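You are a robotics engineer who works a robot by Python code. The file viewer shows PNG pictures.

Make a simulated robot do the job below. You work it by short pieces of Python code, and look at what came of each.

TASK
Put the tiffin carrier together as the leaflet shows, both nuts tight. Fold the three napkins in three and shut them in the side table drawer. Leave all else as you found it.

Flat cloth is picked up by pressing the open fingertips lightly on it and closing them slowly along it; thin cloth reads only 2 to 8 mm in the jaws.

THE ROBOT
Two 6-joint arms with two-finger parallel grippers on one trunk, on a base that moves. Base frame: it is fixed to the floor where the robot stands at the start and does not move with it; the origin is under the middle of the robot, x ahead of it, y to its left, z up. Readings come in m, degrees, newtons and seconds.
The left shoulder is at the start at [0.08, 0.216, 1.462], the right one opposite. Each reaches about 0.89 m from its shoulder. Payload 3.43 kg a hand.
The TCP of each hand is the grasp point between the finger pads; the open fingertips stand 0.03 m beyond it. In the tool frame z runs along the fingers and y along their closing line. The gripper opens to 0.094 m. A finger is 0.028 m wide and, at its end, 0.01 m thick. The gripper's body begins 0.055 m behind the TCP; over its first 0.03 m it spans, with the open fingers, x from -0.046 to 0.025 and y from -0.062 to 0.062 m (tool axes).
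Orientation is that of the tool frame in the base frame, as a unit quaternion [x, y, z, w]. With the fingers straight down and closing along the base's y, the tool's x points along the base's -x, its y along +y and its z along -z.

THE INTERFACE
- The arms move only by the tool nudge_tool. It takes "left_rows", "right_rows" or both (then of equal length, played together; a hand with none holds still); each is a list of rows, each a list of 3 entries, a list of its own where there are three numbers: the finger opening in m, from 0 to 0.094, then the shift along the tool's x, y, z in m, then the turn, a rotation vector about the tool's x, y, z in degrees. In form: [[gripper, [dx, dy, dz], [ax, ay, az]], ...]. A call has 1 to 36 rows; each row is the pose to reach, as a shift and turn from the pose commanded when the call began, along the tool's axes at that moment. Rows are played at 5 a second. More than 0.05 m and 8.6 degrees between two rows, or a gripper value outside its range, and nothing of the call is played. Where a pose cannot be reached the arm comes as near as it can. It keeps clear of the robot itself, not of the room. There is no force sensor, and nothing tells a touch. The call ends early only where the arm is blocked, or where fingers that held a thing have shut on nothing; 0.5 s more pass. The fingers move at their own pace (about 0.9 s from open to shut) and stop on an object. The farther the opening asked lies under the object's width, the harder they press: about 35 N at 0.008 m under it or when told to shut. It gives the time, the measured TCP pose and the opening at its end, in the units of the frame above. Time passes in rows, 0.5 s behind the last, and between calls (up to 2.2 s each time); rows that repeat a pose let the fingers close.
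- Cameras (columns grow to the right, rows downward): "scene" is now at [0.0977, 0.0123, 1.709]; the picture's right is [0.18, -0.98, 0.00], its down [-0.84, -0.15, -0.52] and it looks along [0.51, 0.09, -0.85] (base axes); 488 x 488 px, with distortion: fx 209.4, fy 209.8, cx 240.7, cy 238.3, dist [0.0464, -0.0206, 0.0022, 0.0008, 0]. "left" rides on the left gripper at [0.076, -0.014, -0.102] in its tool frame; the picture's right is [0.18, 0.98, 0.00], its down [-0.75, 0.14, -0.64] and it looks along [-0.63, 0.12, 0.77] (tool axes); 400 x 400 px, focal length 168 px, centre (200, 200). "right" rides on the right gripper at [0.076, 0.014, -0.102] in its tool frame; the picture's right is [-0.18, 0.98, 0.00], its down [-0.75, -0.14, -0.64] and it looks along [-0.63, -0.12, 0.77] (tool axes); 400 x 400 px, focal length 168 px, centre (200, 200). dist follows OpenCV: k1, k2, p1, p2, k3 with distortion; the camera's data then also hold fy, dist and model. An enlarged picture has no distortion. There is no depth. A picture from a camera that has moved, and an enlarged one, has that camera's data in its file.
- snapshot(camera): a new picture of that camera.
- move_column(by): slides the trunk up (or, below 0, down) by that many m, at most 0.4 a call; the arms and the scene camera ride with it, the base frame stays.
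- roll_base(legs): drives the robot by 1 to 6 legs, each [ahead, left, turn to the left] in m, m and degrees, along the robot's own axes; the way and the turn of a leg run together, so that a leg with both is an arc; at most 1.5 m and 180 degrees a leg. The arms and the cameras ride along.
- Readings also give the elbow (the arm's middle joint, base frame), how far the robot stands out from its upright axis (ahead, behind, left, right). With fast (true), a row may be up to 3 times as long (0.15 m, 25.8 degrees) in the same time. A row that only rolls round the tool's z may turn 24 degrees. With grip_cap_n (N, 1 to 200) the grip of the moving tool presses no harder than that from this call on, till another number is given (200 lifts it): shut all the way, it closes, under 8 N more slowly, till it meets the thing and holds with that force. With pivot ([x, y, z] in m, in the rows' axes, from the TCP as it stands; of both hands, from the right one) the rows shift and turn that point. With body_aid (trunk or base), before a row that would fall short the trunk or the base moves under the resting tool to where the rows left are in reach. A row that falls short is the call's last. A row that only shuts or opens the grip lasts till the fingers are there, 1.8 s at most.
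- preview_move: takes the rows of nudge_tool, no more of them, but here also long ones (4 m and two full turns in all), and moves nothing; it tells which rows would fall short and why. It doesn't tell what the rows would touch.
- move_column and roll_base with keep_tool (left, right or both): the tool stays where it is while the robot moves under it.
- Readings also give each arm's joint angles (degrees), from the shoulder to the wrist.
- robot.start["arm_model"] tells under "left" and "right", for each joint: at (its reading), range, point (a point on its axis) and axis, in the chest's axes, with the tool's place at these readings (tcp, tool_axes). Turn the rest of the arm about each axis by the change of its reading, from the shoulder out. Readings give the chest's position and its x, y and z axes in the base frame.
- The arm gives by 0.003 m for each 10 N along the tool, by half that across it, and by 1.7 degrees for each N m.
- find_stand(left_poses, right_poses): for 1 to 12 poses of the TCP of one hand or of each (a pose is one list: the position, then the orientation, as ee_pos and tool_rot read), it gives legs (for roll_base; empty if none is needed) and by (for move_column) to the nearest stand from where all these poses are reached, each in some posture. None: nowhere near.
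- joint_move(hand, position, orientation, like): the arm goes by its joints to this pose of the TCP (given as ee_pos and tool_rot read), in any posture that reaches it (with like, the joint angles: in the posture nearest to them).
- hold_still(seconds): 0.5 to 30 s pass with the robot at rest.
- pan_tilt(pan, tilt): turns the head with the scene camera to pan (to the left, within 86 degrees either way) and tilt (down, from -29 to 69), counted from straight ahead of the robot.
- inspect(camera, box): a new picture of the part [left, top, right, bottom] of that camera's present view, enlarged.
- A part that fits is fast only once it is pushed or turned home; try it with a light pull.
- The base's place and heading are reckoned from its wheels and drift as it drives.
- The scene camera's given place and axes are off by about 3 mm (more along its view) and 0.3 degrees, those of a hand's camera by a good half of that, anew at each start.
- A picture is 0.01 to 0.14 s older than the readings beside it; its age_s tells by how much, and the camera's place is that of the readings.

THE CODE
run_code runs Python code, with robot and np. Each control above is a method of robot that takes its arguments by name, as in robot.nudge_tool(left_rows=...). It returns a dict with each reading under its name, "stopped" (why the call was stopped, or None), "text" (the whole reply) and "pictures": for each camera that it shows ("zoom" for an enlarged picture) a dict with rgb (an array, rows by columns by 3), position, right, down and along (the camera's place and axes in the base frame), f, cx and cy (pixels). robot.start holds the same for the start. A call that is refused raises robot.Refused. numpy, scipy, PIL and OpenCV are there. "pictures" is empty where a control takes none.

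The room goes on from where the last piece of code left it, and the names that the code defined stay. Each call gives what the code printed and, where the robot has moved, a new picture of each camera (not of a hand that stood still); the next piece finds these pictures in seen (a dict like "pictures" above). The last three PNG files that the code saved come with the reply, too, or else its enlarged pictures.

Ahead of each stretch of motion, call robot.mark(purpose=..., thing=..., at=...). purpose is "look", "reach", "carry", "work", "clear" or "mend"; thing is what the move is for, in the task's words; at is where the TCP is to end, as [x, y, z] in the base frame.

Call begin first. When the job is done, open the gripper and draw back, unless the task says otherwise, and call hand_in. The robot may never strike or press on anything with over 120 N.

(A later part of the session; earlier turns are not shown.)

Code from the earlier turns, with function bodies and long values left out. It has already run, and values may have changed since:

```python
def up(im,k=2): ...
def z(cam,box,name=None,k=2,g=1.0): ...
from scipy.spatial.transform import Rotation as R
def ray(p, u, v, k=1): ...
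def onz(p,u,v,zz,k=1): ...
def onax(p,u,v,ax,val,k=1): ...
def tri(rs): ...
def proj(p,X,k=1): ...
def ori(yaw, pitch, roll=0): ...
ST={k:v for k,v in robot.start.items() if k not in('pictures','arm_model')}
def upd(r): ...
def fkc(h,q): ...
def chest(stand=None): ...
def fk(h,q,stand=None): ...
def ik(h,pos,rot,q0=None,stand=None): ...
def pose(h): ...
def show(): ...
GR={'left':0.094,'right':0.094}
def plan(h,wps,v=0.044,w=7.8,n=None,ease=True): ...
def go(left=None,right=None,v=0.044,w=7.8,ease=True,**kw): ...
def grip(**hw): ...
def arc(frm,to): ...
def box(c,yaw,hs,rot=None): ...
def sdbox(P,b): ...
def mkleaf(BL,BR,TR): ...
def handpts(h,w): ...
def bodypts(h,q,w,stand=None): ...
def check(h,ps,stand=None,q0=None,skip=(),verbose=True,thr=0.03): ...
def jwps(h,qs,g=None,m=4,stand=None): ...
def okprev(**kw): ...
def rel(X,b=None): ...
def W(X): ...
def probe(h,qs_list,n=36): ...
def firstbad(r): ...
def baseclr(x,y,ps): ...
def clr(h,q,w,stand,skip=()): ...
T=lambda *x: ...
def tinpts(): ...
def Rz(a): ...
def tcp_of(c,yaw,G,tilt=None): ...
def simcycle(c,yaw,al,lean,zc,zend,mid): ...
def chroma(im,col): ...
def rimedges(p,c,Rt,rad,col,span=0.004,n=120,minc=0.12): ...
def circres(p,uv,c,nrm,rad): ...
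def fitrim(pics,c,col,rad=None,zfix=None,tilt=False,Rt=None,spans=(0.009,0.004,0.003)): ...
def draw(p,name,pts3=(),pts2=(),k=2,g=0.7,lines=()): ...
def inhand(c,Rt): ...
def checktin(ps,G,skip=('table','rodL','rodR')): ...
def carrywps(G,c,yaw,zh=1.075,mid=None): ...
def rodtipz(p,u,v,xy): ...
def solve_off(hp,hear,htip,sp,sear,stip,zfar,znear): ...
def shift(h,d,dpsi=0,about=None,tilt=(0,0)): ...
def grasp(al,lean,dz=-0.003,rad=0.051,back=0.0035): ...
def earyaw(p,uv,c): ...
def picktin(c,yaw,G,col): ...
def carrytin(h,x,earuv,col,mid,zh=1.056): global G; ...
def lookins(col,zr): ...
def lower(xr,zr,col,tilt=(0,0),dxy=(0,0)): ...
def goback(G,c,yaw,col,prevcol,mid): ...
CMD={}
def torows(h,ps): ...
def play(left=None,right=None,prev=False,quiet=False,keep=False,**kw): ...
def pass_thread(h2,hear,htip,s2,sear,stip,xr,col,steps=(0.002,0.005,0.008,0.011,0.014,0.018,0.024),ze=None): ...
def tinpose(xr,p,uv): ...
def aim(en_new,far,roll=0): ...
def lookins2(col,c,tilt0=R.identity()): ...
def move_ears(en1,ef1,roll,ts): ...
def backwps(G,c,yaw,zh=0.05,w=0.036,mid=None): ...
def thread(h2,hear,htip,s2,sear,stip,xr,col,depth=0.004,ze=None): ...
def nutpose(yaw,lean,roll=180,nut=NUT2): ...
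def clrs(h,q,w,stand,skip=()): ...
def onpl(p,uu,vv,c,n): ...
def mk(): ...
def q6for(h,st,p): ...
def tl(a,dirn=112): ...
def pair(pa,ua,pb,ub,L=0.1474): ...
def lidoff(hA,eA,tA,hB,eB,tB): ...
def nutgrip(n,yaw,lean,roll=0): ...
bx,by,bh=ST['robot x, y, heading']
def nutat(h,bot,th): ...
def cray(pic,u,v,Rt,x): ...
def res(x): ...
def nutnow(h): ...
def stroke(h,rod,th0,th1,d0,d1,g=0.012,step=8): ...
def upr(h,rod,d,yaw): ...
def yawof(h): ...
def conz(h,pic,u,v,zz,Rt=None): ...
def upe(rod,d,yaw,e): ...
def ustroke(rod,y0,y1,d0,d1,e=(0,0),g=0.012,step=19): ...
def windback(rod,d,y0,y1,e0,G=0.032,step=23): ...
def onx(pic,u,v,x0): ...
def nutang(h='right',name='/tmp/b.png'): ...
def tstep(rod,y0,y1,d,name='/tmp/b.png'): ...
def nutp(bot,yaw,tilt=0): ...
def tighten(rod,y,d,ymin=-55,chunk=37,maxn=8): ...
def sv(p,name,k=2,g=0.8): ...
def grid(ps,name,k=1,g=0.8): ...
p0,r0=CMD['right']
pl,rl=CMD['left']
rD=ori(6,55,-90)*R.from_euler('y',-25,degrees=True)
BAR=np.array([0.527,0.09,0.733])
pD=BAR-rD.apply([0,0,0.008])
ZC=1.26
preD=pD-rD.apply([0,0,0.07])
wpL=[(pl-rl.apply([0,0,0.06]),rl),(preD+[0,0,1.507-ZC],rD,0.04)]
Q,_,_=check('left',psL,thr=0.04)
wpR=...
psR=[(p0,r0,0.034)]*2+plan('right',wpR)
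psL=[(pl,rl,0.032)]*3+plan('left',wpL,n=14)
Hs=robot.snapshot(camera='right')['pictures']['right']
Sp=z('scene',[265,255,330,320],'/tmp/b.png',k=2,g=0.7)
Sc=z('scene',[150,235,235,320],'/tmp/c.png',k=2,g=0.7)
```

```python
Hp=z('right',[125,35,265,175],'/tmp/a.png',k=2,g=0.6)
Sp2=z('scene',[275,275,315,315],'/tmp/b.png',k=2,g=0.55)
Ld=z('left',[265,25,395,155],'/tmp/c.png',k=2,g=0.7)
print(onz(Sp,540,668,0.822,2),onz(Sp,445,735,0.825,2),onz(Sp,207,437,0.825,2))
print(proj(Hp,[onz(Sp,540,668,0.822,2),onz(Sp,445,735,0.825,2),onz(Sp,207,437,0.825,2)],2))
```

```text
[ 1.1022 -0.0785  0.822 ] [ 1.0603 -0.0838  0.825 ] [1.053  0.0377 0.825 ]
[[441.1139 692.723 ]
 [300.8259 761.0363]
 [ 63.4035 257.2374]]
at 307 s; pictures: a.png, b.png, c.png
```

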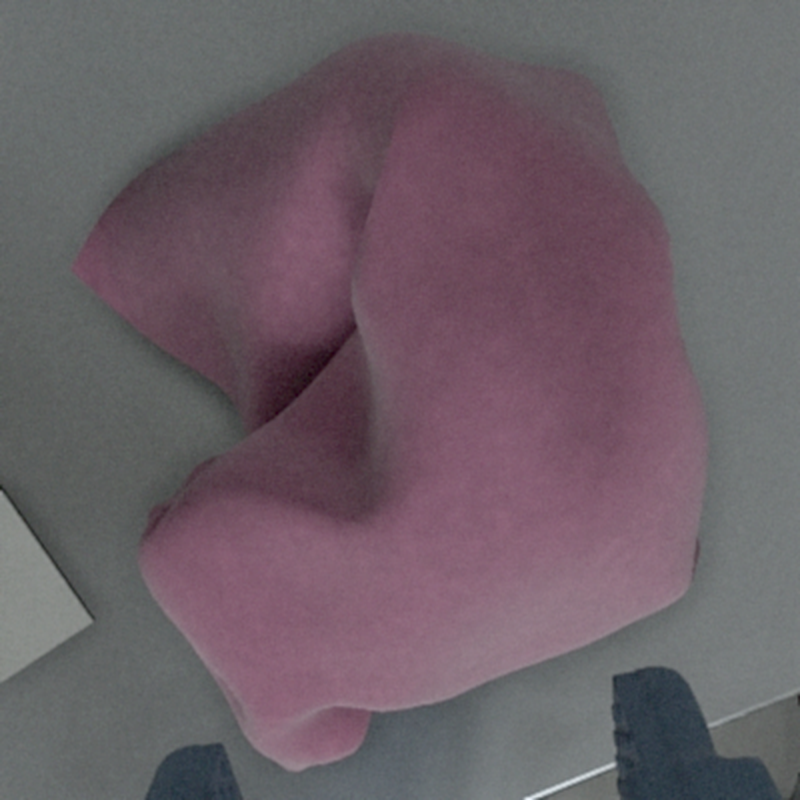

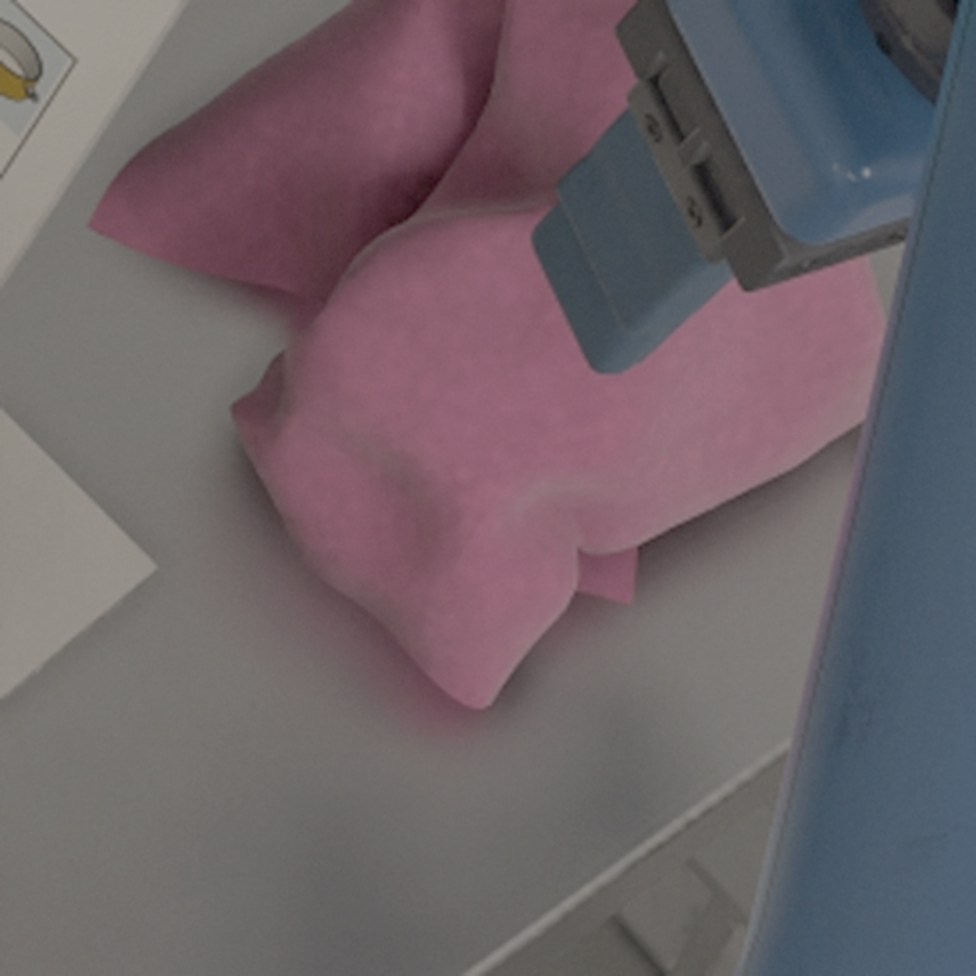

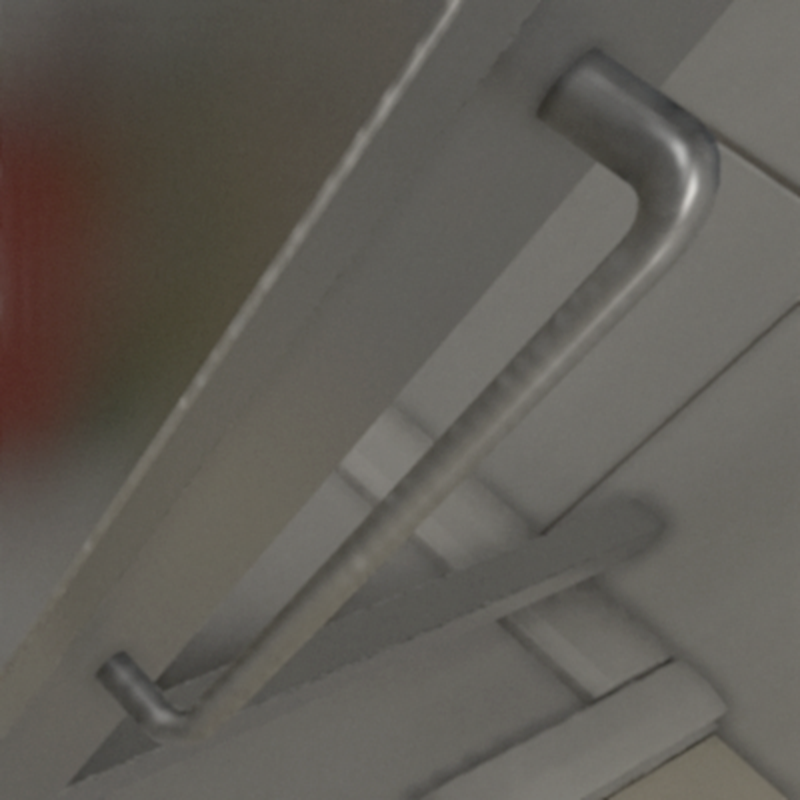

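```python
print('tip',T((Hp,75,268),(Sp2,90,225)))
print('kink',T((Hp,110,205),(Sp2,115,180)))
print('edge',T((Hp,225,392),(Sp2,285,288)))
print('apex',T((Hp,395,35),(Sp,470,248)))
print('crease',T((Hp,355,290),(Sp,455,340)))
print('near tip',T((Hp,295,770),(Sp2,482,708)))
print('post',T((Ld,568,82),(Sc,283,882)),'bend',T((Ld,680,190),(Sc,232,915)))
for yw,ln in ((165,22),(170,27),(175,32)):
    r=ori(yw,ln,180); tip=np.array([1.072,0.037,0.824]); p=tip-r.apply([0,0,0.03])+[0,0,0.014*np.sin(np.radians(ln))]
    q,e=ik('right',p,r,[45,20,0,70,20,-90,55]); print(yw,ln,p.round(3),q.round(0),round(e,4),clrs('right',q,0.06,None))
```

```text
tip (array([1.0535, 0.037 , 0.8228]), [0.001316203873463178, 0.0013162038734632095])
kink (array([1.0654, 0.0451, 0.8195]), [0.0010267074910827055, 0.0010267074910827354])
edge (array([1.0772, 0.0035, 0.8312]), [0.0012717028429227572, 0.0012717028429227691])
apex (array([1.1328, 0.0258, 0.902 ]), [0.0013838827793100825, 0.0013838827793100777])
crease (array([1.1157, 0.0039, 0.888 ]), [0.0006522344909214362, 0.0006522344909213392])
near tip (array([ 1.059 , -0.0852,  0.8283]), [0.00040665451081833777, 0.0004066545108182267])
post (array([0.5338, 0.0278, 0.9174]), [0.058467166838994694, 0.058467166838994666]) bend (array([0.5137, 0.0189, 0.9361]), [0.05669335587945868, 0.05669335587945863])
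165 22 [1.083 0.034 0.857] [ 45.  42.   0.  12.  21. -66.  52.] 0.0019 {'hand-pink': -0.027, 'hand-teal': 0.017, 'hand-strut': 0.027}
170 27 [1.085 0.035 0.857] [ 46.  42.   0.  12.  23. -69.  46.] 0.0146 {'hand-pink': -0.027, 'hand-teal': 0.022, 'hand-strut': 0.03}
175 32 [1.088 0.036 0.857] [ 47.  43.   0.  12.  25. -72.  41.] 0.0288 {'hand-pink': -0.023, 'hand-teal': 0.027, 'hand-strut': 0.033}
at 307 s; pictures: none, as the robot has not moved
```

```python
print('far post',T((Ld,110,662),(Sc,283,882)),'bend',T((Ld,190,728),(Sc,232,915)))
print('near post',onz(Ld,568,82,0.733,2),'near bend',onz(Ld,685,195,0.733,2))
for zc in (1.26,1.32,1.40):
  for yw,ln in ((172,22),(176,28)):
    r=ori(yw,ln,180); tip=np.array([1.072,0.034,0.8205]); p=tip-r.apply([0,0,0.03])+[0,0,0.012*np.sin(np.radians(ln))]
    q,e=ik('right',p,r,[45,20,0,70,20,-90,55],(bx,by,bh,zc)); print(zc,yw,ln,p.round(3),q.round(0),round(e,4),clrs('right',q,0.06,(bx,by,bh,zc),skip=('pink',)))
    q,e=ik('right',p+[0.02,-0.03,0.25],r,q,(bx,by,bh,zc)); print('       up',q.round(0),round(e,4))
```

```text
far post (array([0.5434, 0.1675, 0.7572]), [0.0026239589134198823, 0.0026239589134194876]) bend (array([0.5163, 0.1802, 0.7262]), [0.0017376719558312528, 0.0017376719558311775])
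near post [0.5687 0.0236 0.733 ] near bend [0.5331 0.0229 0.733 ]
1.26 172 22 [1.083 0.032 0.853] [  45.   27.    0.   83.   22. -115.   66.] 0.0286 {'hand-teal': 0.006, 'hand-strut': 0.023}
       up [  55.   32.    0.  109.   50. -115.   87.] 0.1505
1.26 176 28 [1.086 0.033 0.853] [  46.   30.    0.   75.   27. -115.   62.] 0.0353 {'hand-teal': 0.003}
       up [  56.   34.    0.  105.   58. -115.   89.] 0.1527
1.32 172 22 [1.083 0.032 0.853] [  44.   27.    0.   74.   20. -113.   62.] 0.0 {'hand-teal': 0.02, 'hand-strut': 0.024}
       up [  52.   28.    0.  107.   40. -115.   79.] 0.1294
1.32 176 28 [1.086 0.033 0.853] [  46.   31.    0.   67.   24. -114.   58.] 0.0 {'hand-teal': 0.017, 'hand-strut': 0.039}
       up [  54.   30.    0.  102.   47. -115.   79.] 0.1345
1.4 172 22 [1.083 0.032 0.853] [ 44.  28.   0.  59.  18. -99.  57.] 0.0 {'hand-teal': 0.02, 'hand-strut': 0.024}
       up [  50.   25.    0.  101.   30. -115.   70.] 0.0948
1.4 176 28 [1.086 0.033 0.853] [ 46.  33.   0.  49.  22. -99.  51.] 0.0 {'hand-teal': 0.017, 'hand-strut': 0.039}
       up [  52.   27.    0.   95.   36. -115.   69.] 0.1023
at 307 s; pictures: none, as the robot has not moved
```

```python
rP=ori(174,23,180); tip=np.array([1.065,0.035,0.8195]); pP=tip-rP.apply([0,0,0.03])+[0,0,0.012*np.sin(np.radians(23))]
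pre=pP+[0.004,0,0.087+0.03]
ps=plan('right',[(np.array([1.10,-0.02,0.985]),ori(125,16,180)),(pre,rP,0.055)])
Q,_,_=check('right',ps,thr=0.04); print(clrs('right',Q[-1],0.055,(bx,by,bh,1.42)))
if okprev(right=ps):
    robot.mark(purpose='reach',thing='pink napkin',at=pP.round(3).tolist())
    play(right=ps); upd(robot.move_column(by=-0.087)); show()
    Hp2=z('right',[120,90,280,250],'/tmp/a.png',k=2,g=0.6); print(proj(Hp2,[[1.0535,0.037,0.8228],tip],2))
    Sp=z('scene',[265,245,335,315],'/tmp/b.png',k=2,g=0.7)
    Ld2=z('left',[220,20,400,200],'/tmp/c.png',k=2,g=0.7)
```

```text
right 14 rows, ik err 0.0 q end [  44.   28.    0.   60.   19. -101.   56.] min [  44.    4.    0.   60.    9. -102.   56.] max [ 52.  28.   0.  96.  19. -91. 136.] step 7.0
   near: {}
{'hand-pink': -0.019, 'hand-teal': 0.023, 'hand-strut': 0.035}
14 rows: every row is in reach
right 14 rows; off mm [-0.7  0.3  0.1] deg [-0.02 -0.02  0.16] w 0.0554
left [0.4745 0.0506 0.9343] z [ 0.695  0.498 -0.519] y [-0.57  -0.059 -0.82 ] w 0.041 q [6.0, -2.9, 0.0, 96.9, 54.5, -69.5, 1.7] elb [0.381, -0.368, 1.056]
right [1.0797 0.0339 0.8824] z [-0.388  0.04  -0.921] y [ 0.104  0.995 -0.001] w 0.0554 q [44.3, 28.2, 0.0, 60.1, 18.9, -101.5, 56.2] elb [0.95, -0.211, 1.118]
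base [0.6035, -0.4563, 92.8] chest [0.6035, -0.4548, 1.4196] out [0.54, 0.36, 0.37, 0.64] t 312.0
[[393.6912 313.4122]
 [400.5561 368.4368]]
at 312 s; pictures: scene, right, left, a.png, b.png, c.png
```

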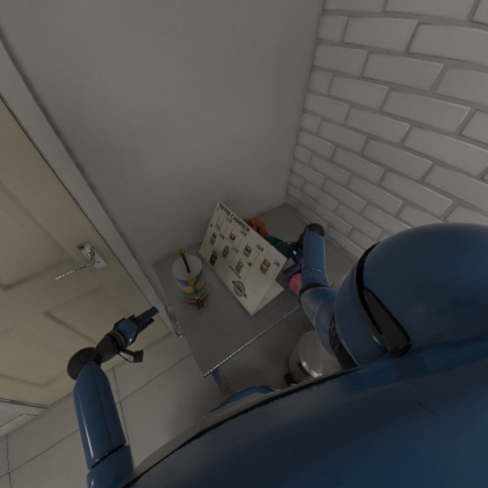

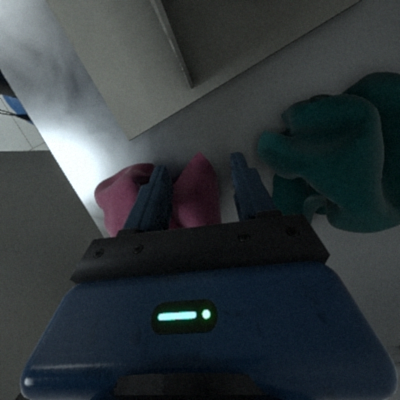

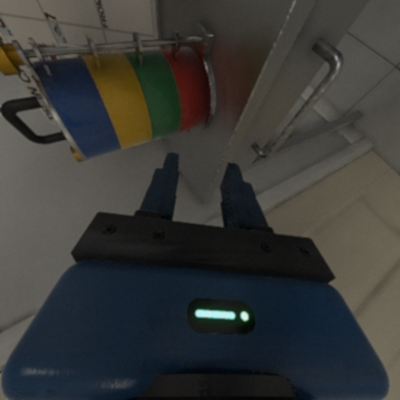

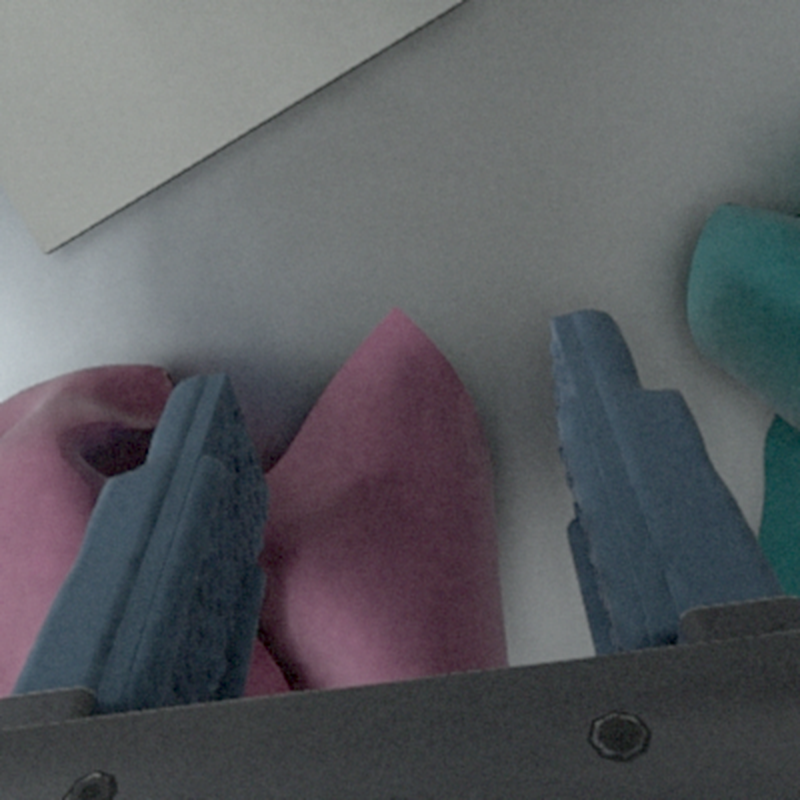

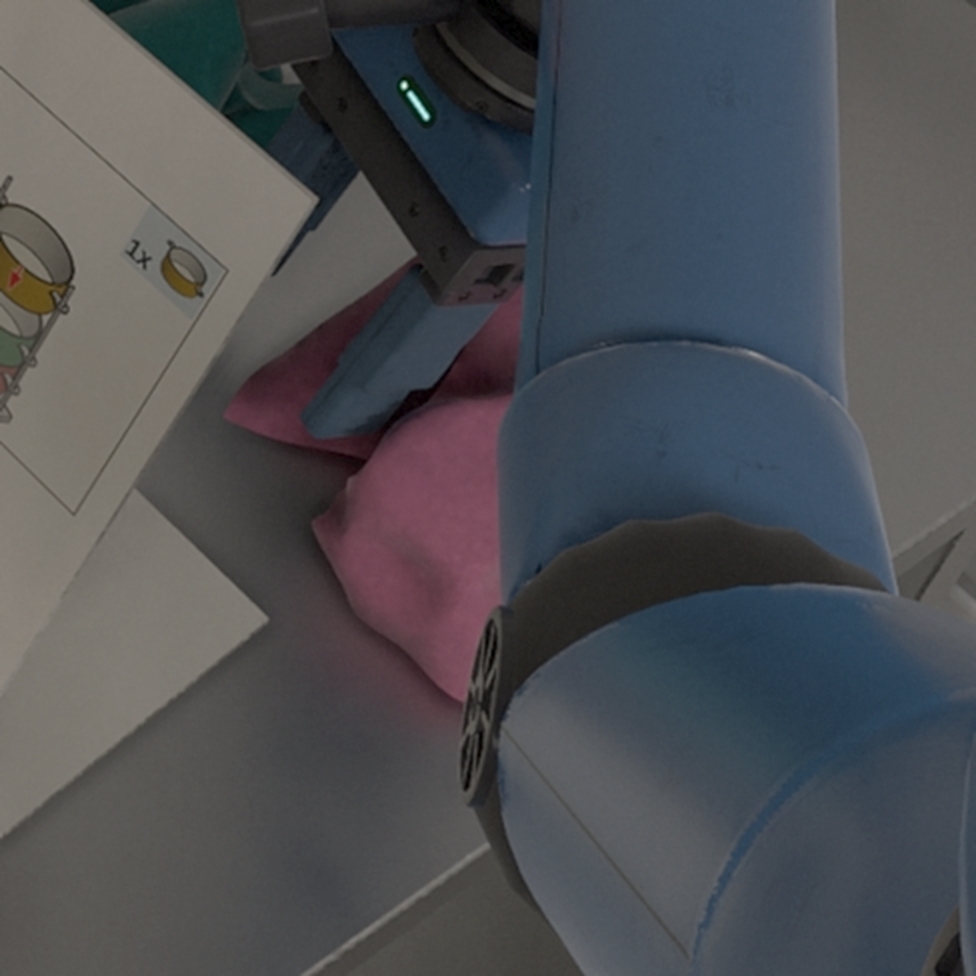

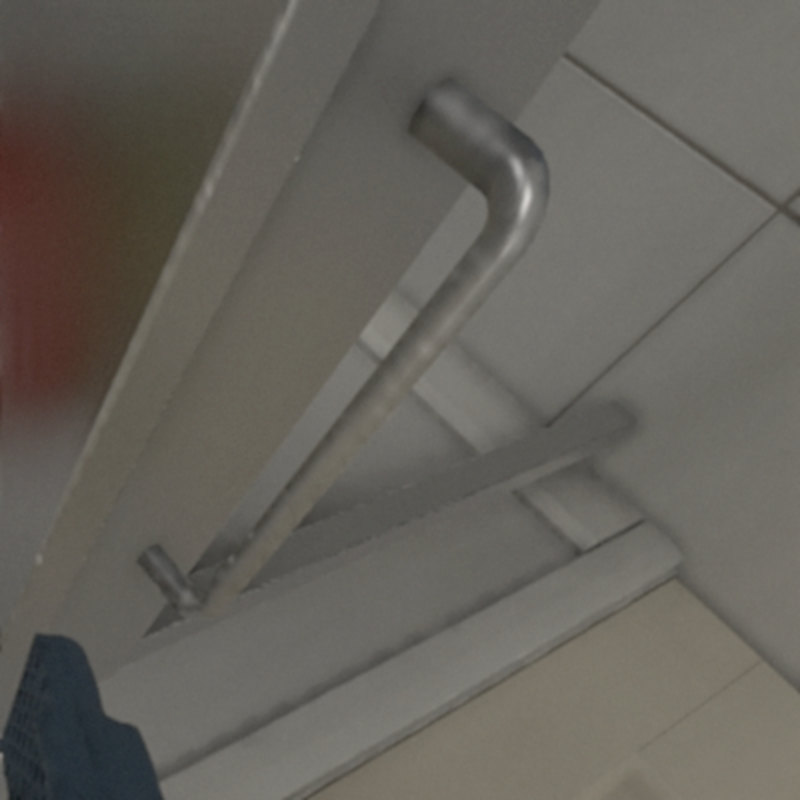

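```python
print('bar',T((Ld,568,82),(Ld2,432,105)),T((Ld,685,195),(Ld2,520,195)),T((Ld,110,662),(Ld2,150,552)),T((Ld,190,728),(Ld2,205,605)))
pP2=pP+[0.001,-0.002,0]
ps=plan('right',[(pP2,rP,0.052)],v=0.02)+[(pP2,rP,g) for g in (0.042,0.032,0.022,0.012,0.0,0.0,0.0)]
play(right=ps,keep=True); print(ST['right_gripper_width'])
Hp3=z('right',[140,110,260,230],'/tmp/a.png',k=2,g=0.6)
```

```text
bar (array([0.5691, 0.024 , 0.7317]), [2.1775965807864037e-05, 2.1775965807820628e-05]) (array([0.5319, 0.0206, 0.7396]), [0.0006744188602009125, 0.0006744188602009124]) (array([0.5531, 0.1858, 0.7287]), [0.0002211579966691802, 0.00022115799666906586]) (array([0.516 , 0.1743, 0.7316]), [0.0002474171721457876, 0.00024741717214584347])
right 10 rows; off mm [0.8 0.  1.9] deg [-0.05 -0.24  0.04] w 0.0062
0.0062
at 316 s; pictures: scene, right, a.png
```

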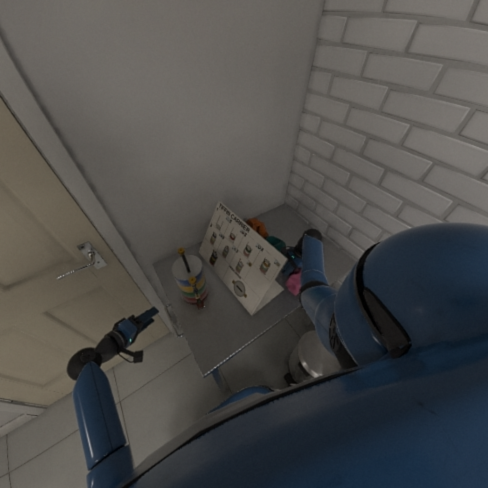

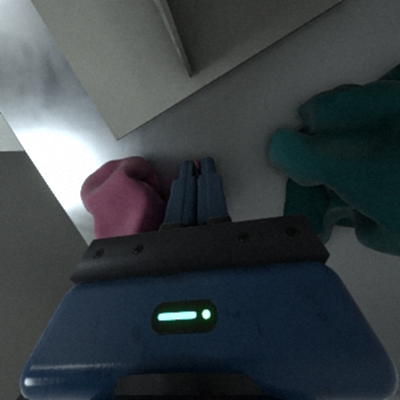

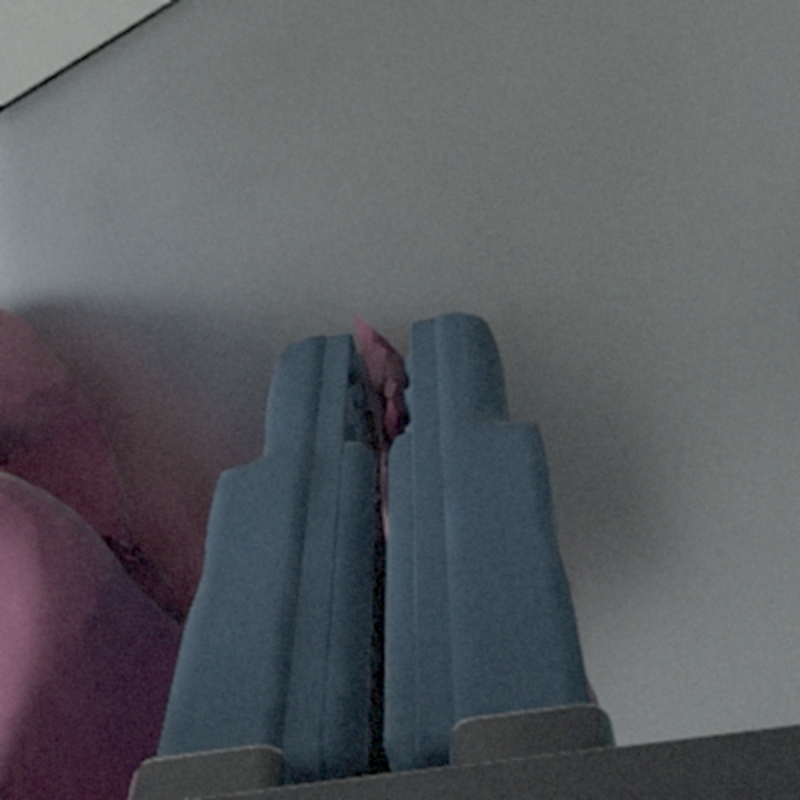

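```python
wp=[(np.array([1.09,0.025,0.92]),ori(160,24,180)),(np.array([1.125,0.02,1.04]),ori(112,30,180)),(np.array([1.14,0.03,1.2]),ori(72,55,180)),(np.array([1.15,0.05,1.34]),ori(55,78,180))]
ps=plan('right',wp); check('right',ps,thr=0.04,skip=('pink',))
if okprev(right=ps):
    robot.mark(purpose='carry',thing='pink napkin',at=[1.15,0.05,1.34])
    play(right=ps); show()
    Sh=z('scene',[250,140,400,320],'/tmp/b.png',k=2,g=0.7)
```

```text
right 20 rows, ik err 0.0173 q end [ 46.  23.   0. 134.  10. -79. 172.] min [  45.   17.    0.   60.   10. -109.   59.] max [ 54.  27.   0. 134.  31. -79. 172.] step 9.0
   near: {('hand', 'table'): (0.022, 0), ('hand', 'teal'): (0.037, 0), ('hand', 'strut'): (0.033, 0)}
20 rows: right hand would fall short: row 19, 20 (row 19: joint 6 at its end (1 is at the shoulder); short by 0.032 m and 6.0 degrees; no clear posture reaches the last pose from here; it does with the base 0.1 m ahead and 0.0 to the left; it does with the tool turned by [2.0, 3.0, 15.0] degrees about the base axes; with body_aid the robot looks for a place from which the rows are in reach)
at 318 s; pictures: scene
```

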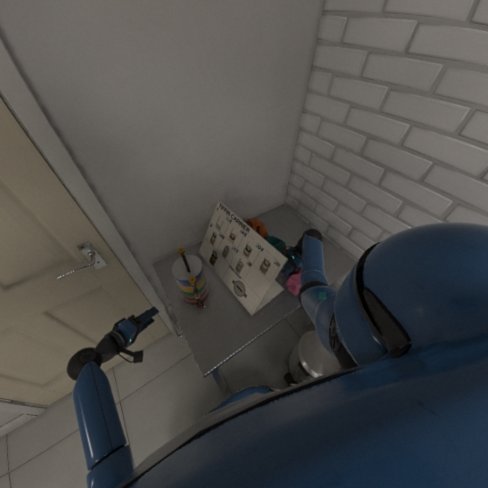

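```python
wp=[(np.array([1.09,0.025,0.92]),ori(162,24,180)),(np.array([1.125,0.02,1.04]),ori(122,30,180)),(np.array([1.13,0.03,1.2]),ori(98,55,180)),(np.array([1.125,0.06,1.34]),ori(92,78,180))]
ps=plan('right',wp); check('right',ps,thr=0.04,skip=('pink',))
if okprev(right=ps):
    robot.mark(purpose='carry',thing='pink napkin',at=[1.125,0.06,1.34])
    play(right=ps); show()
    Sh=z('scene',[250,140,400,320],'/tmp/b.png',k=2,g=0.7)
```

```text
right 16 rows, ik err 0.0 q end [ 58.  29.   0. 123.  55. -86. 157.] min [  45.   22.    0.   61.   20. -111.   59.] max [ 59.  29.   0. 123.  55. -86. 157.] step 10.0
   near: {('hand', 'table'): (0.024, 0), ('hand', 'teal'): (0.039, 0), ('hand', 'strut'): (0.035, 0)}
16 rows: every row is in reach
right 16 rows; off mm [ 0.7  0.2 -0.4] deg [ 0.23 -0.08 -0.09] w 0.0059
left [0.4741 0.0501 0.9341] z [ 0.694  0.499 -0.519] y [-0.569 -0.061 -0.82 ] w 0.041 q [6.1, -3.0, 0.0, 96.9, 54.5, -69.5, 1.7] elb [0.381, -0.368, 1.056]
right [1.1257 0.0602 1.3396] z [-0.032  0.978 -0.204] y [0.999 0.033 0.002] w 0.0059 q [57.6, 28.6, 0.0, 123.3, 55.1, -85.8, 156.6] elb [0.983, -0.246, 1.119]
base [0.6035, -0.4563, 92.8] chest [0.6035, -0.4548, 1.4196] out [0.54, 0.36, 0.37, 0.6] t 323.8
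at 324 s; pictures: scene, right, b.png
```

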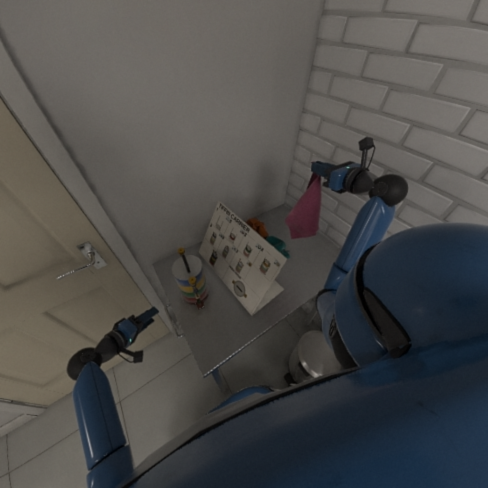

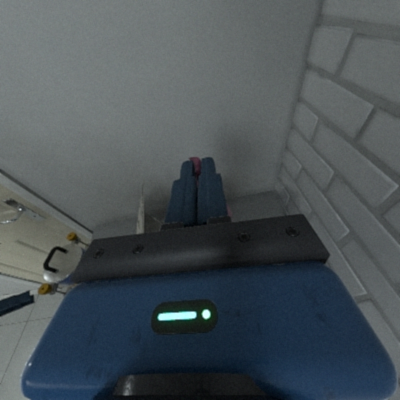

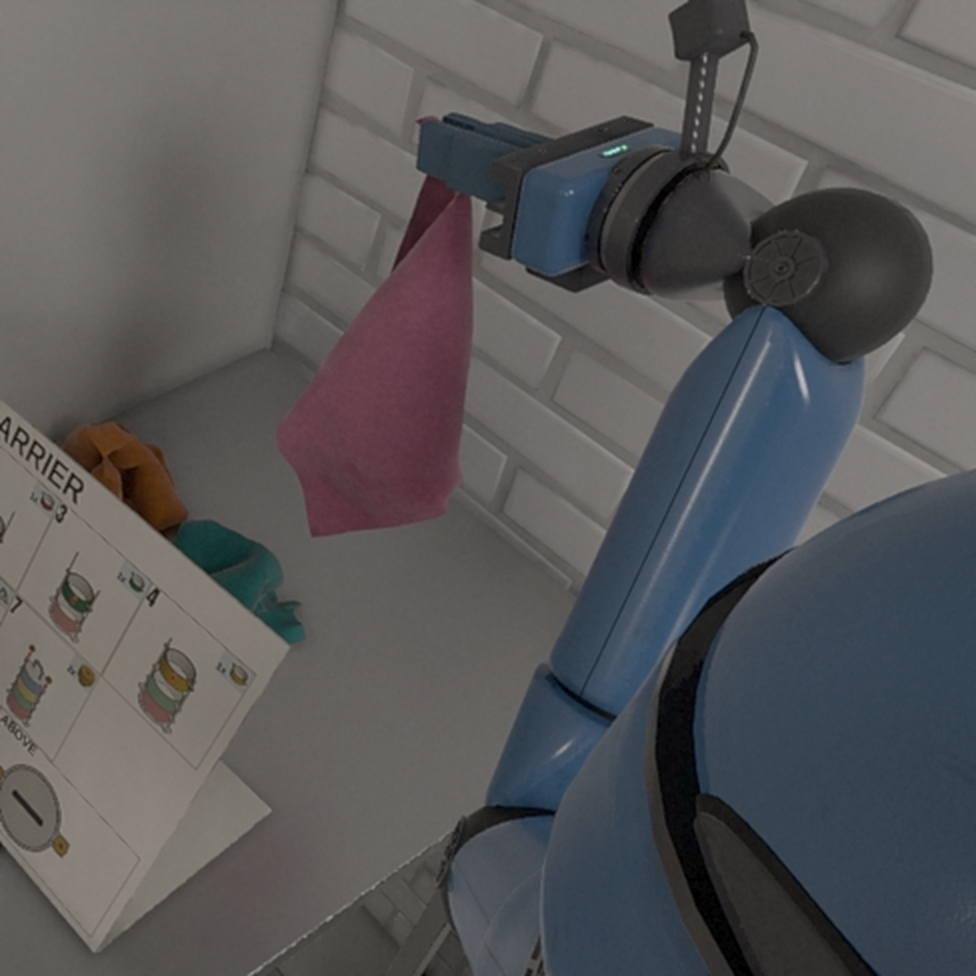

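```python
def onvert(pic,u,v,xy,k=2):
    o,d=ray(pic,u,v,k); o=np.array(o);d=np.array(d); t=((np.array(xy)-o[:2])@d[:2])/(d[:2]@d[:2]); return o+t*d
p,r=pose('right'); g=p+r.apply([0,0,0.02]); print(g)
for uv in ((312,535),(278,435),(460,480),(447,512),(420,120)): print(uv,onvert(Sh,*uv,g[:2]))
Ls=robot.snapshot(camera='left')['pictures']['left']; print(proj(Ls,[g-[0,0,0.3]]))
```

```text
[1.1251 0.0798 1.3355]
(312, 535) [1.1147 0.0909 0.9959]
(278, 435) [1.0828 0.1194 1.0952]
(460, 480) [1.1681 0.0187 1.0991]
(447, 512) [1.1679 0.019  1.0656]
(420, 120) [1.1134 0.0922 1.3508]
[[ -80.2487 -157.6844]]
at 326 s; pictures: none, as the robot has not moved
```

```python
wp=[(np.array([1.08,0.075,1.46]),ori(97,85,180)),(np.array([0.88,0.10,1.49]),ori(118,85,180)),(np.array([0.60,0.02,1.47]),ori(155,85,180))]
ps=plan('right',wp); Q,_,_=check('right',ps,thr=0.04,skip=('pink',))
print(ik('right',ps[-1][0],ps[-1][1],Q[-1],(bx,by,bh,1.26)))
okprev(right=ps)
```

```text
right 16 rows, ik err 0.0254 q end [ -2.  38.   0. 138.  62. -91. 172.] min [ -2.  31.   0. 124.  56. -91. 159.] max [ 57.  44.   0. 138.  62. -86. 172.] step 5.0
   near: {}
(array([ -1.1779,  65.949 ,   0.    , 120.1895,  67.4764, -93.8937, 172.    ]), 0.062408102396879904)
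16 rows: right hand would fall short: row 6, 7, 8, 9, 10, 11, 12, 13, 14, 15, 16 (row 6: joint 6 at its end (1 is at the shoulder); short by 0.044 m and 4.0 degrees; another posture of the arm reaches the last pose; with body_aid the robot looks for a place from which the rows are in reach)
at 328 s; pictures: scene
```

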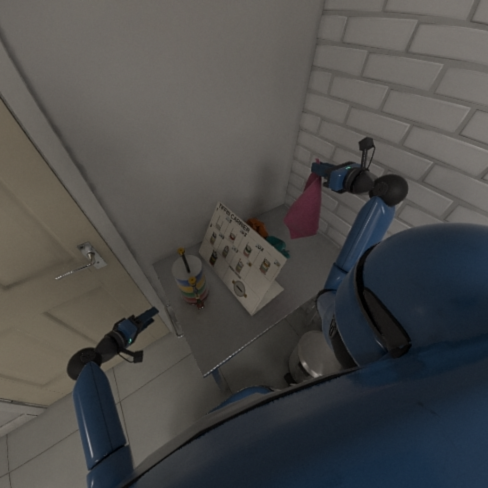

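```python
wp=[(np.array([1.08,0.075,1.46]),ori(97,85,165)),(np.array([0.88,0.10,1.49]),ori(118,85,150)),(np.array([0.60,0.03,1.46]),ori(155,82,135))]
ps=plan('right',wp); Q,_,_=check('right',ps,thr=0.04,skip=('pink',))
print(ik('right',ps[-1][0],ps[-1][1],Q[-1],(bx,by,bh,1.26)))
if okprev(right=ps):
    robot.mark(purpose='carry',thing='pink napkin',at=[0.6,0.03,1.46])
    play(right=ps)
    robot.mark(purpose='reach',thing='side table drawer',at=pD.round(3).tolist())
    upd(robot.move_column(by=-0.16,keep_tool='right')); show()
    Ld3=z('left',[130,60,330,260],'/tmp/c.png',k=2,g=0.7)
```

```text
right 16 rows, ik err 0.0 q end [ -3.  41.   0. 138.  59. -97. 134.] min [ -3.  31.   0. 124.  55. -97. 134.] max [ 57.  45.   0. 138.  59. -86. 157.] step 5.0
   near: {}
(array([  -2.9197,   70.0528,    0.    ,  124.0525,   61.7875, -104.9811,  147.5338]), 6.36526569733635e-10)
16 rows: every row is in reach
right 16 rows; off mm [0.  0.5 1. ] deg [-0.12 -0.04 -0.1 ] w 0.0059
left [0.474  0.0506 0.7743] z [ 0.694  0.499 -0.519] y [-0.569 -0.061 -0.82 ] w 0.041 q [6.1, -3.0, 0.0, 97.0, 54.5, -69.6, 1.8] elb [0.381, -0.368, 0.896]
right [0.6004 0.0307 1.4613] z [-0.897  0.419 -0.142] y [0.209 0.685 0.698] w 0.0059 q [-2.8, 70.6, 0.0, 124.0, 61.9, -105.2, 148.1] elb [0.78, -0.012, 1.174]
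base [0.6035, -0.4563, 92.8] chest [0.6034, -0.4546, 1.2593] out [0.54, 0.36, 0.37, 0.33] t 337.0
at 337 s; pictures: scene, right, left, c.png
```

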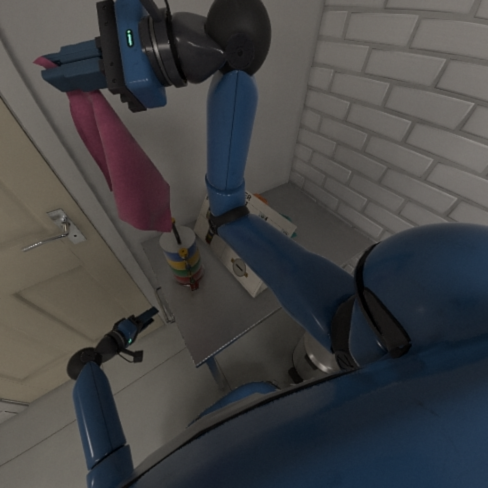

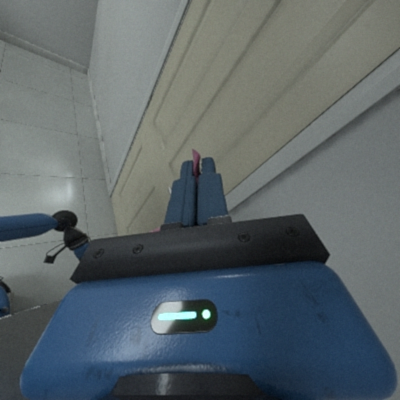

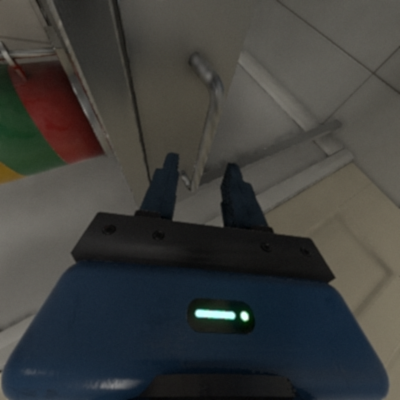

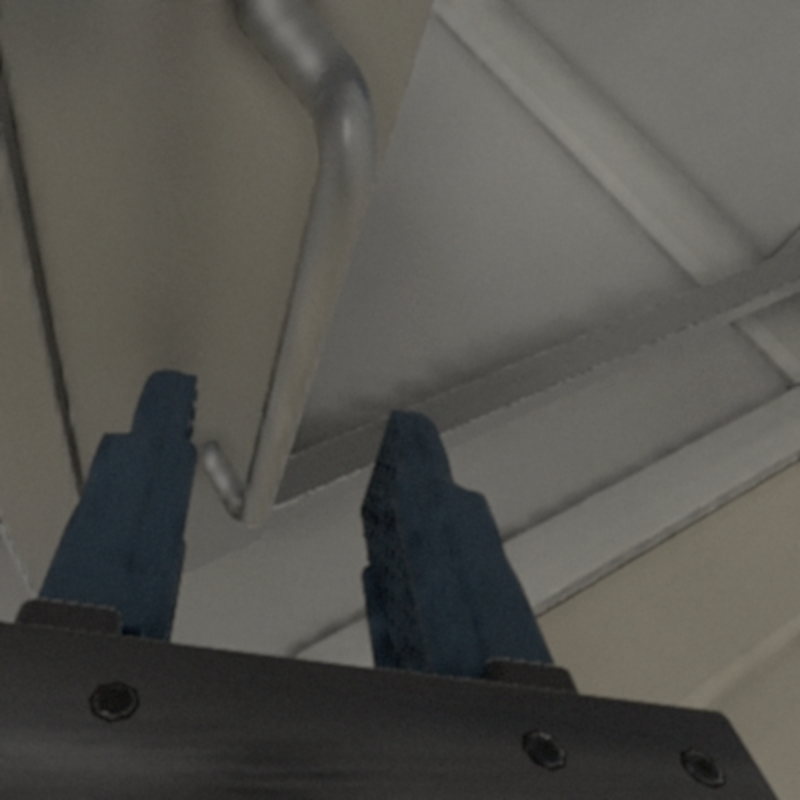

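```python
U=np.array([0.9945,0.1045,0]); V=np.array([-0.1045,0.9945,0])
BAR=np.array([0.5245,0.095,0.7305]); pD=BAR-rD.apply([0,0,0.013])
ps=plan('left',[(pD,rD,0.03)],v=0.03); check('left',ps,thr=0.03); play(left=ps,keep=True)
grip(left=0.0); print(pose('left')[0]-pD)
Ld4=z('left',[140,110,260,230],'/tmp/c.png',k=2,g=0.7)
```

```text
left 4 rows, ik err 0.0 q end [ -1.   3.   0.  83.  55. -60.  -0.] min [ -1.  -2.   0.  83.  54. -68.  -0.] max [  5.   3.   0.  95.  55. -60.   2.] step 5.0
   near: {('hand', 'table'): (0.029, 1)}
left 4 rows; off mm [ 0.8 -0.6 -0.4] deg [-0.01 -0.09  0.14] w 0.0312
{'left': 0.016} None
[ 0.0023 -0.0003  0.0014]
at 341 s; pictures: scene, left, c.png
```

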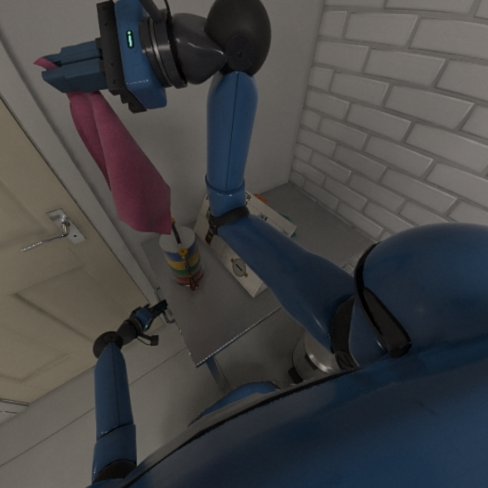

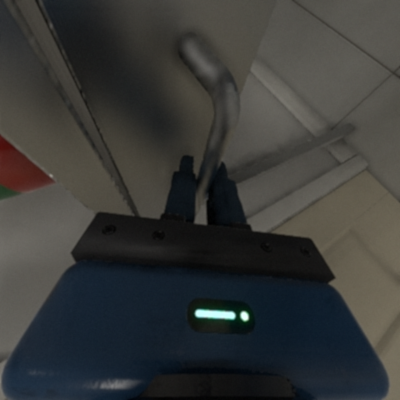

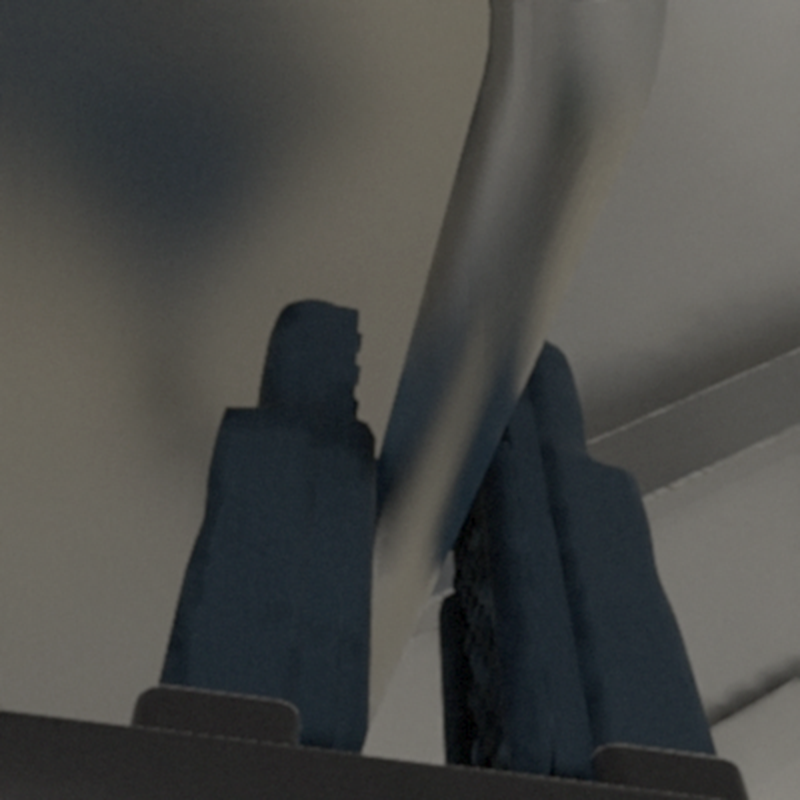

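```python
pD1=pD+[0.001,0,0.001]
robot.mark(purpose='work',thing='side table drawer',at=(pD1-0.2*U).round(3).tolist())
ps=[(pD1-s*U,rD,0.0) for s in (0.006,0.018,0.04,0.07,0.10,0.13,0.16,0.185,0.20)]
play(left=ps,keep=True); show()
Sd=z('scene',[80,265,260,445],'/tmp/b.png',k=2,g=0.7)
```

```text
left 9 rows; off mm [ 4.5 -1.1  0.4] deg [ 0.02 -0.37 -0.2 ] w 0.016
left [0.3221 0.0665 0.7387] z [ 0.699  0.496 -0.515] y [-0.565 -0.058 -0.823] w 0.016 q [27.6, 9.1, 0.0, 76.1, 59.4, -83.4, -17.9] elb [0.337, -0.305, 0.907]
right [0.6017 0.0296 1.461 ] z [-0.897  0.419 -0.139] y [0.211 0.684 0.698] w 0.0059 q [-2.8, 70.4, 0.0, 124.1, 61.9, -105.2, 148.1] elb [0.78, -0.012, 1.173]
base [0.6035, -0.4564, 92.8] chest [0.6045, -0.4553, 1.2593] out [0.56, 0.36, 0.47, 0.33] t 343.6
at 344 s; pictures: scene, left, b.png
```

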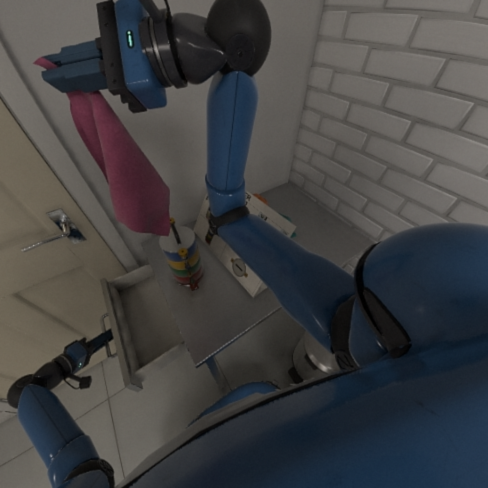

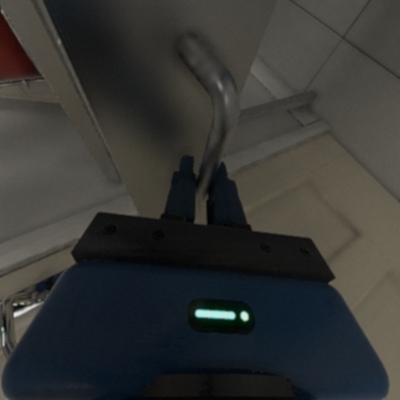

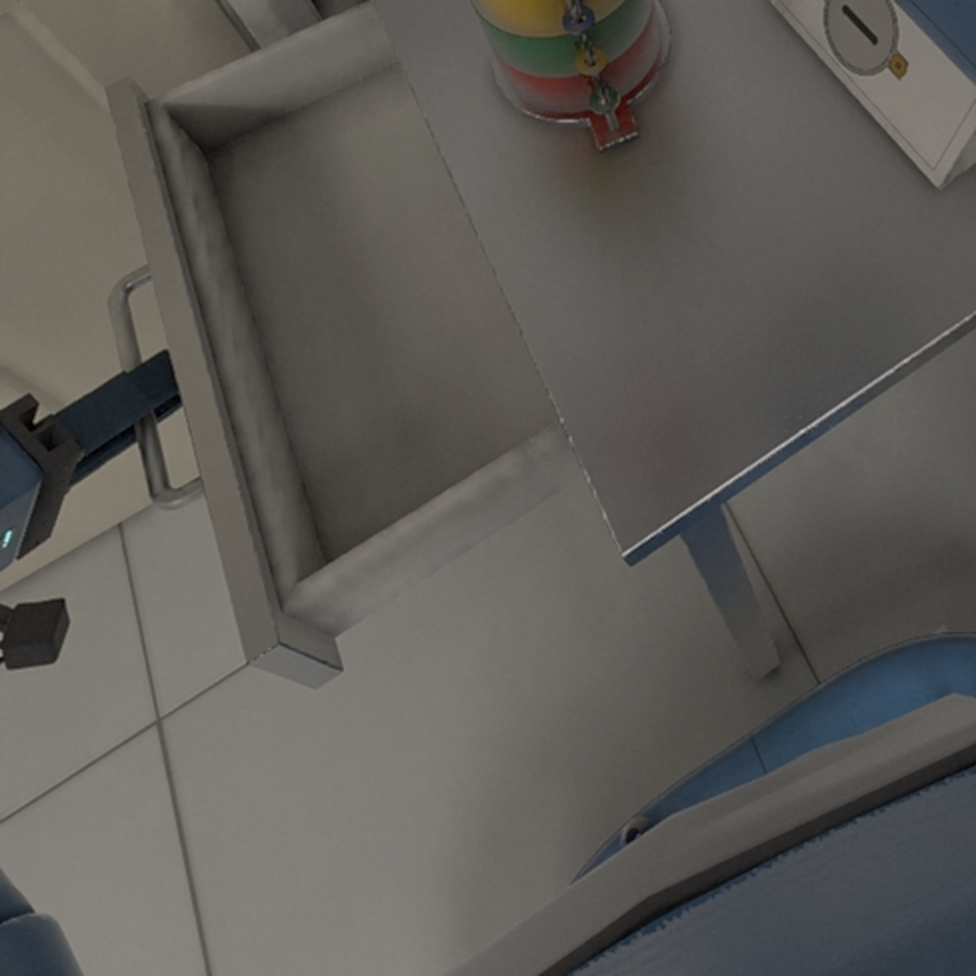

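```python
for zt in (0.775,0.785):
    a=onz(Sd,160,108,zt,2); print(zt,'inner far-front top',a,'bottom',onvert(Sd,208,155,a[:2]))
    print('   near-front top',onz(Sd,290,590,zt,2),'near side at table',onz(Sd,560,425,zt,2),'far side at table',onz(Sd,372,10,zt,2))
    print('   panel',onz(Sd,108,90,zt+0.01,2),onz(Sd,250,660,zt+0.01,2),onz(Sd,280,645,zt+0.01,2), onvert(Sd,317,688,onz(Sd,250,660,zt+0.01,2)[:2]))
print('table edge',onz(Sd,623,556,0.8185,2),onz(Sd,372,5,0.8185,2),onvert(Sd,632,566,onz(Sd,623,556,0.8185,2)[:2]))
play(left=[(pD1-0.21*U,rD,0.0)],keep=True)
```

```text
0.775 inner far-front top [0.3734 0.2647 0.775 ] bottom [0.3761 0.2659 0.6995]
   near-front top [ 0.4106 -0.0938  0.775 ] near side at table [ 0.5693 -0.0788  0.775 ] far side at table [0.5283 0.2824 0.775 ]
   panel [0.3446 0.2897 0.785 ] [ 0.3899 -0.1209  0.785 ] [ 0.405  -0.1212  0.785 ] [ 0.3893 -0.1215  0.6845]
0.785 inner far-front top [0.377  0.2564 0.785 ] bottom [0.3796 0.2575 0.7105]
   near-front top [ 0.4137 -0.0973  0.785 ] near side at table [ 0.5703 -0.0825  0.785 ] far side at table [0.5298 0.2739 0.785 ]
   panel [0.3486 0.2809 0.795 ] [ 0.3933 -0.1241  0.795 ] [ 0.4082 -0.1244  0.795 ] [ 0.3927 -0.1247  0.6958]
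table edge [ 0.584  -0.1735  0.8185] [0.5357 0.2497 0.8185] [ 0.5846 -0.1733  0.7913]
left 1 rows; off mm [ 5.1 -1.1  0.4] deg [ 0.02 -0.37 -0.2 ] w 0.016
at 346 s; pictures: scene, left
```

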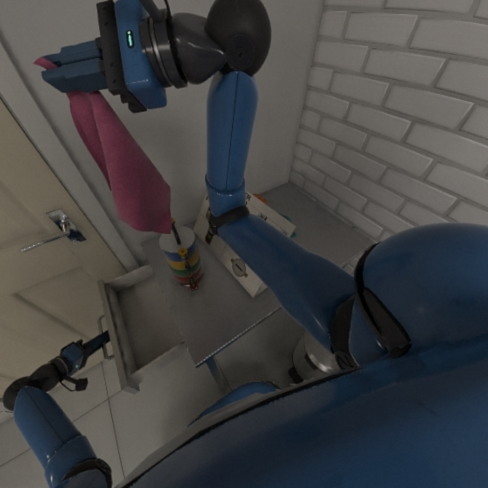

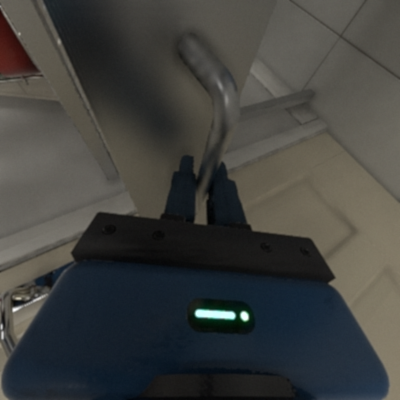

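```python
s=0.21
robot.mark(purpose='work',thing='side table drawer',at=(pD1-0.37*U).round(3).tolist())
while s<0.365:
    s+=0.016
    r_=play(left=[(pD1-s*U,rD,0.0)],keep=True,quiet=True); off=(pose('left')[0]-CMD['left'][0])@U
    if off>0.008 or r_['stopped']: break
print(s,off); show()
Sd=z('scene',[30,265,240,475],'/tmp/b.png',k=2,g=0.7)
```

```text
left 1 rows; off mm [ 4.7 -1.2  0.4] deg [ 0.09 -0.34 -0.34] w 0.016
left 1 rows; off mm [ 4.1 -1.3  0.5] deg [ 0.11 -0.28 -0.42] w 0.016
left 1 rows; off mm [ 4.6 -1.4  0.5] deg [ 0.09 -0.34 -0.34] w 0.016
left 1 rows; off mm [ 5.4 -1.4  0.5] deg [ 0.11 -0.38 -0.53] w 0.016
left 1 rows; off mm [21.2  0.4  0.4] deg [-0.07 -0.63 -0.69] w 0.016
0.29000000000000004 0.021151813572452556
left [0.2493 0.0586 0.7387] z [ 0.706  0.489 -0.513] y [-0.562 -0.054 -0.825] w 0.016 q [37.0, 16.3, 0.0, 65.7, 59.0, -90.2, -25.2] elb [0.298, -0.28, 0.922]
right [0.6103 0.0295 1.4611] z [-0.896  0.422 -0.136] y [0.216 0.683 0.697] w 0.0059 q [-2.8, 70.4, 0.0, 124.1, 61.9, -105.2, 148.1] elb [0.782, -0.013, 1.173]
base [0.6052, -0.4577, 92.7] chest [0.6107, -0.4554, 1.2594] out [0.56, 0.36, 0.54, 0.33] t 349.0
at 349 s; pictures: scene, right, left, b.png
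```

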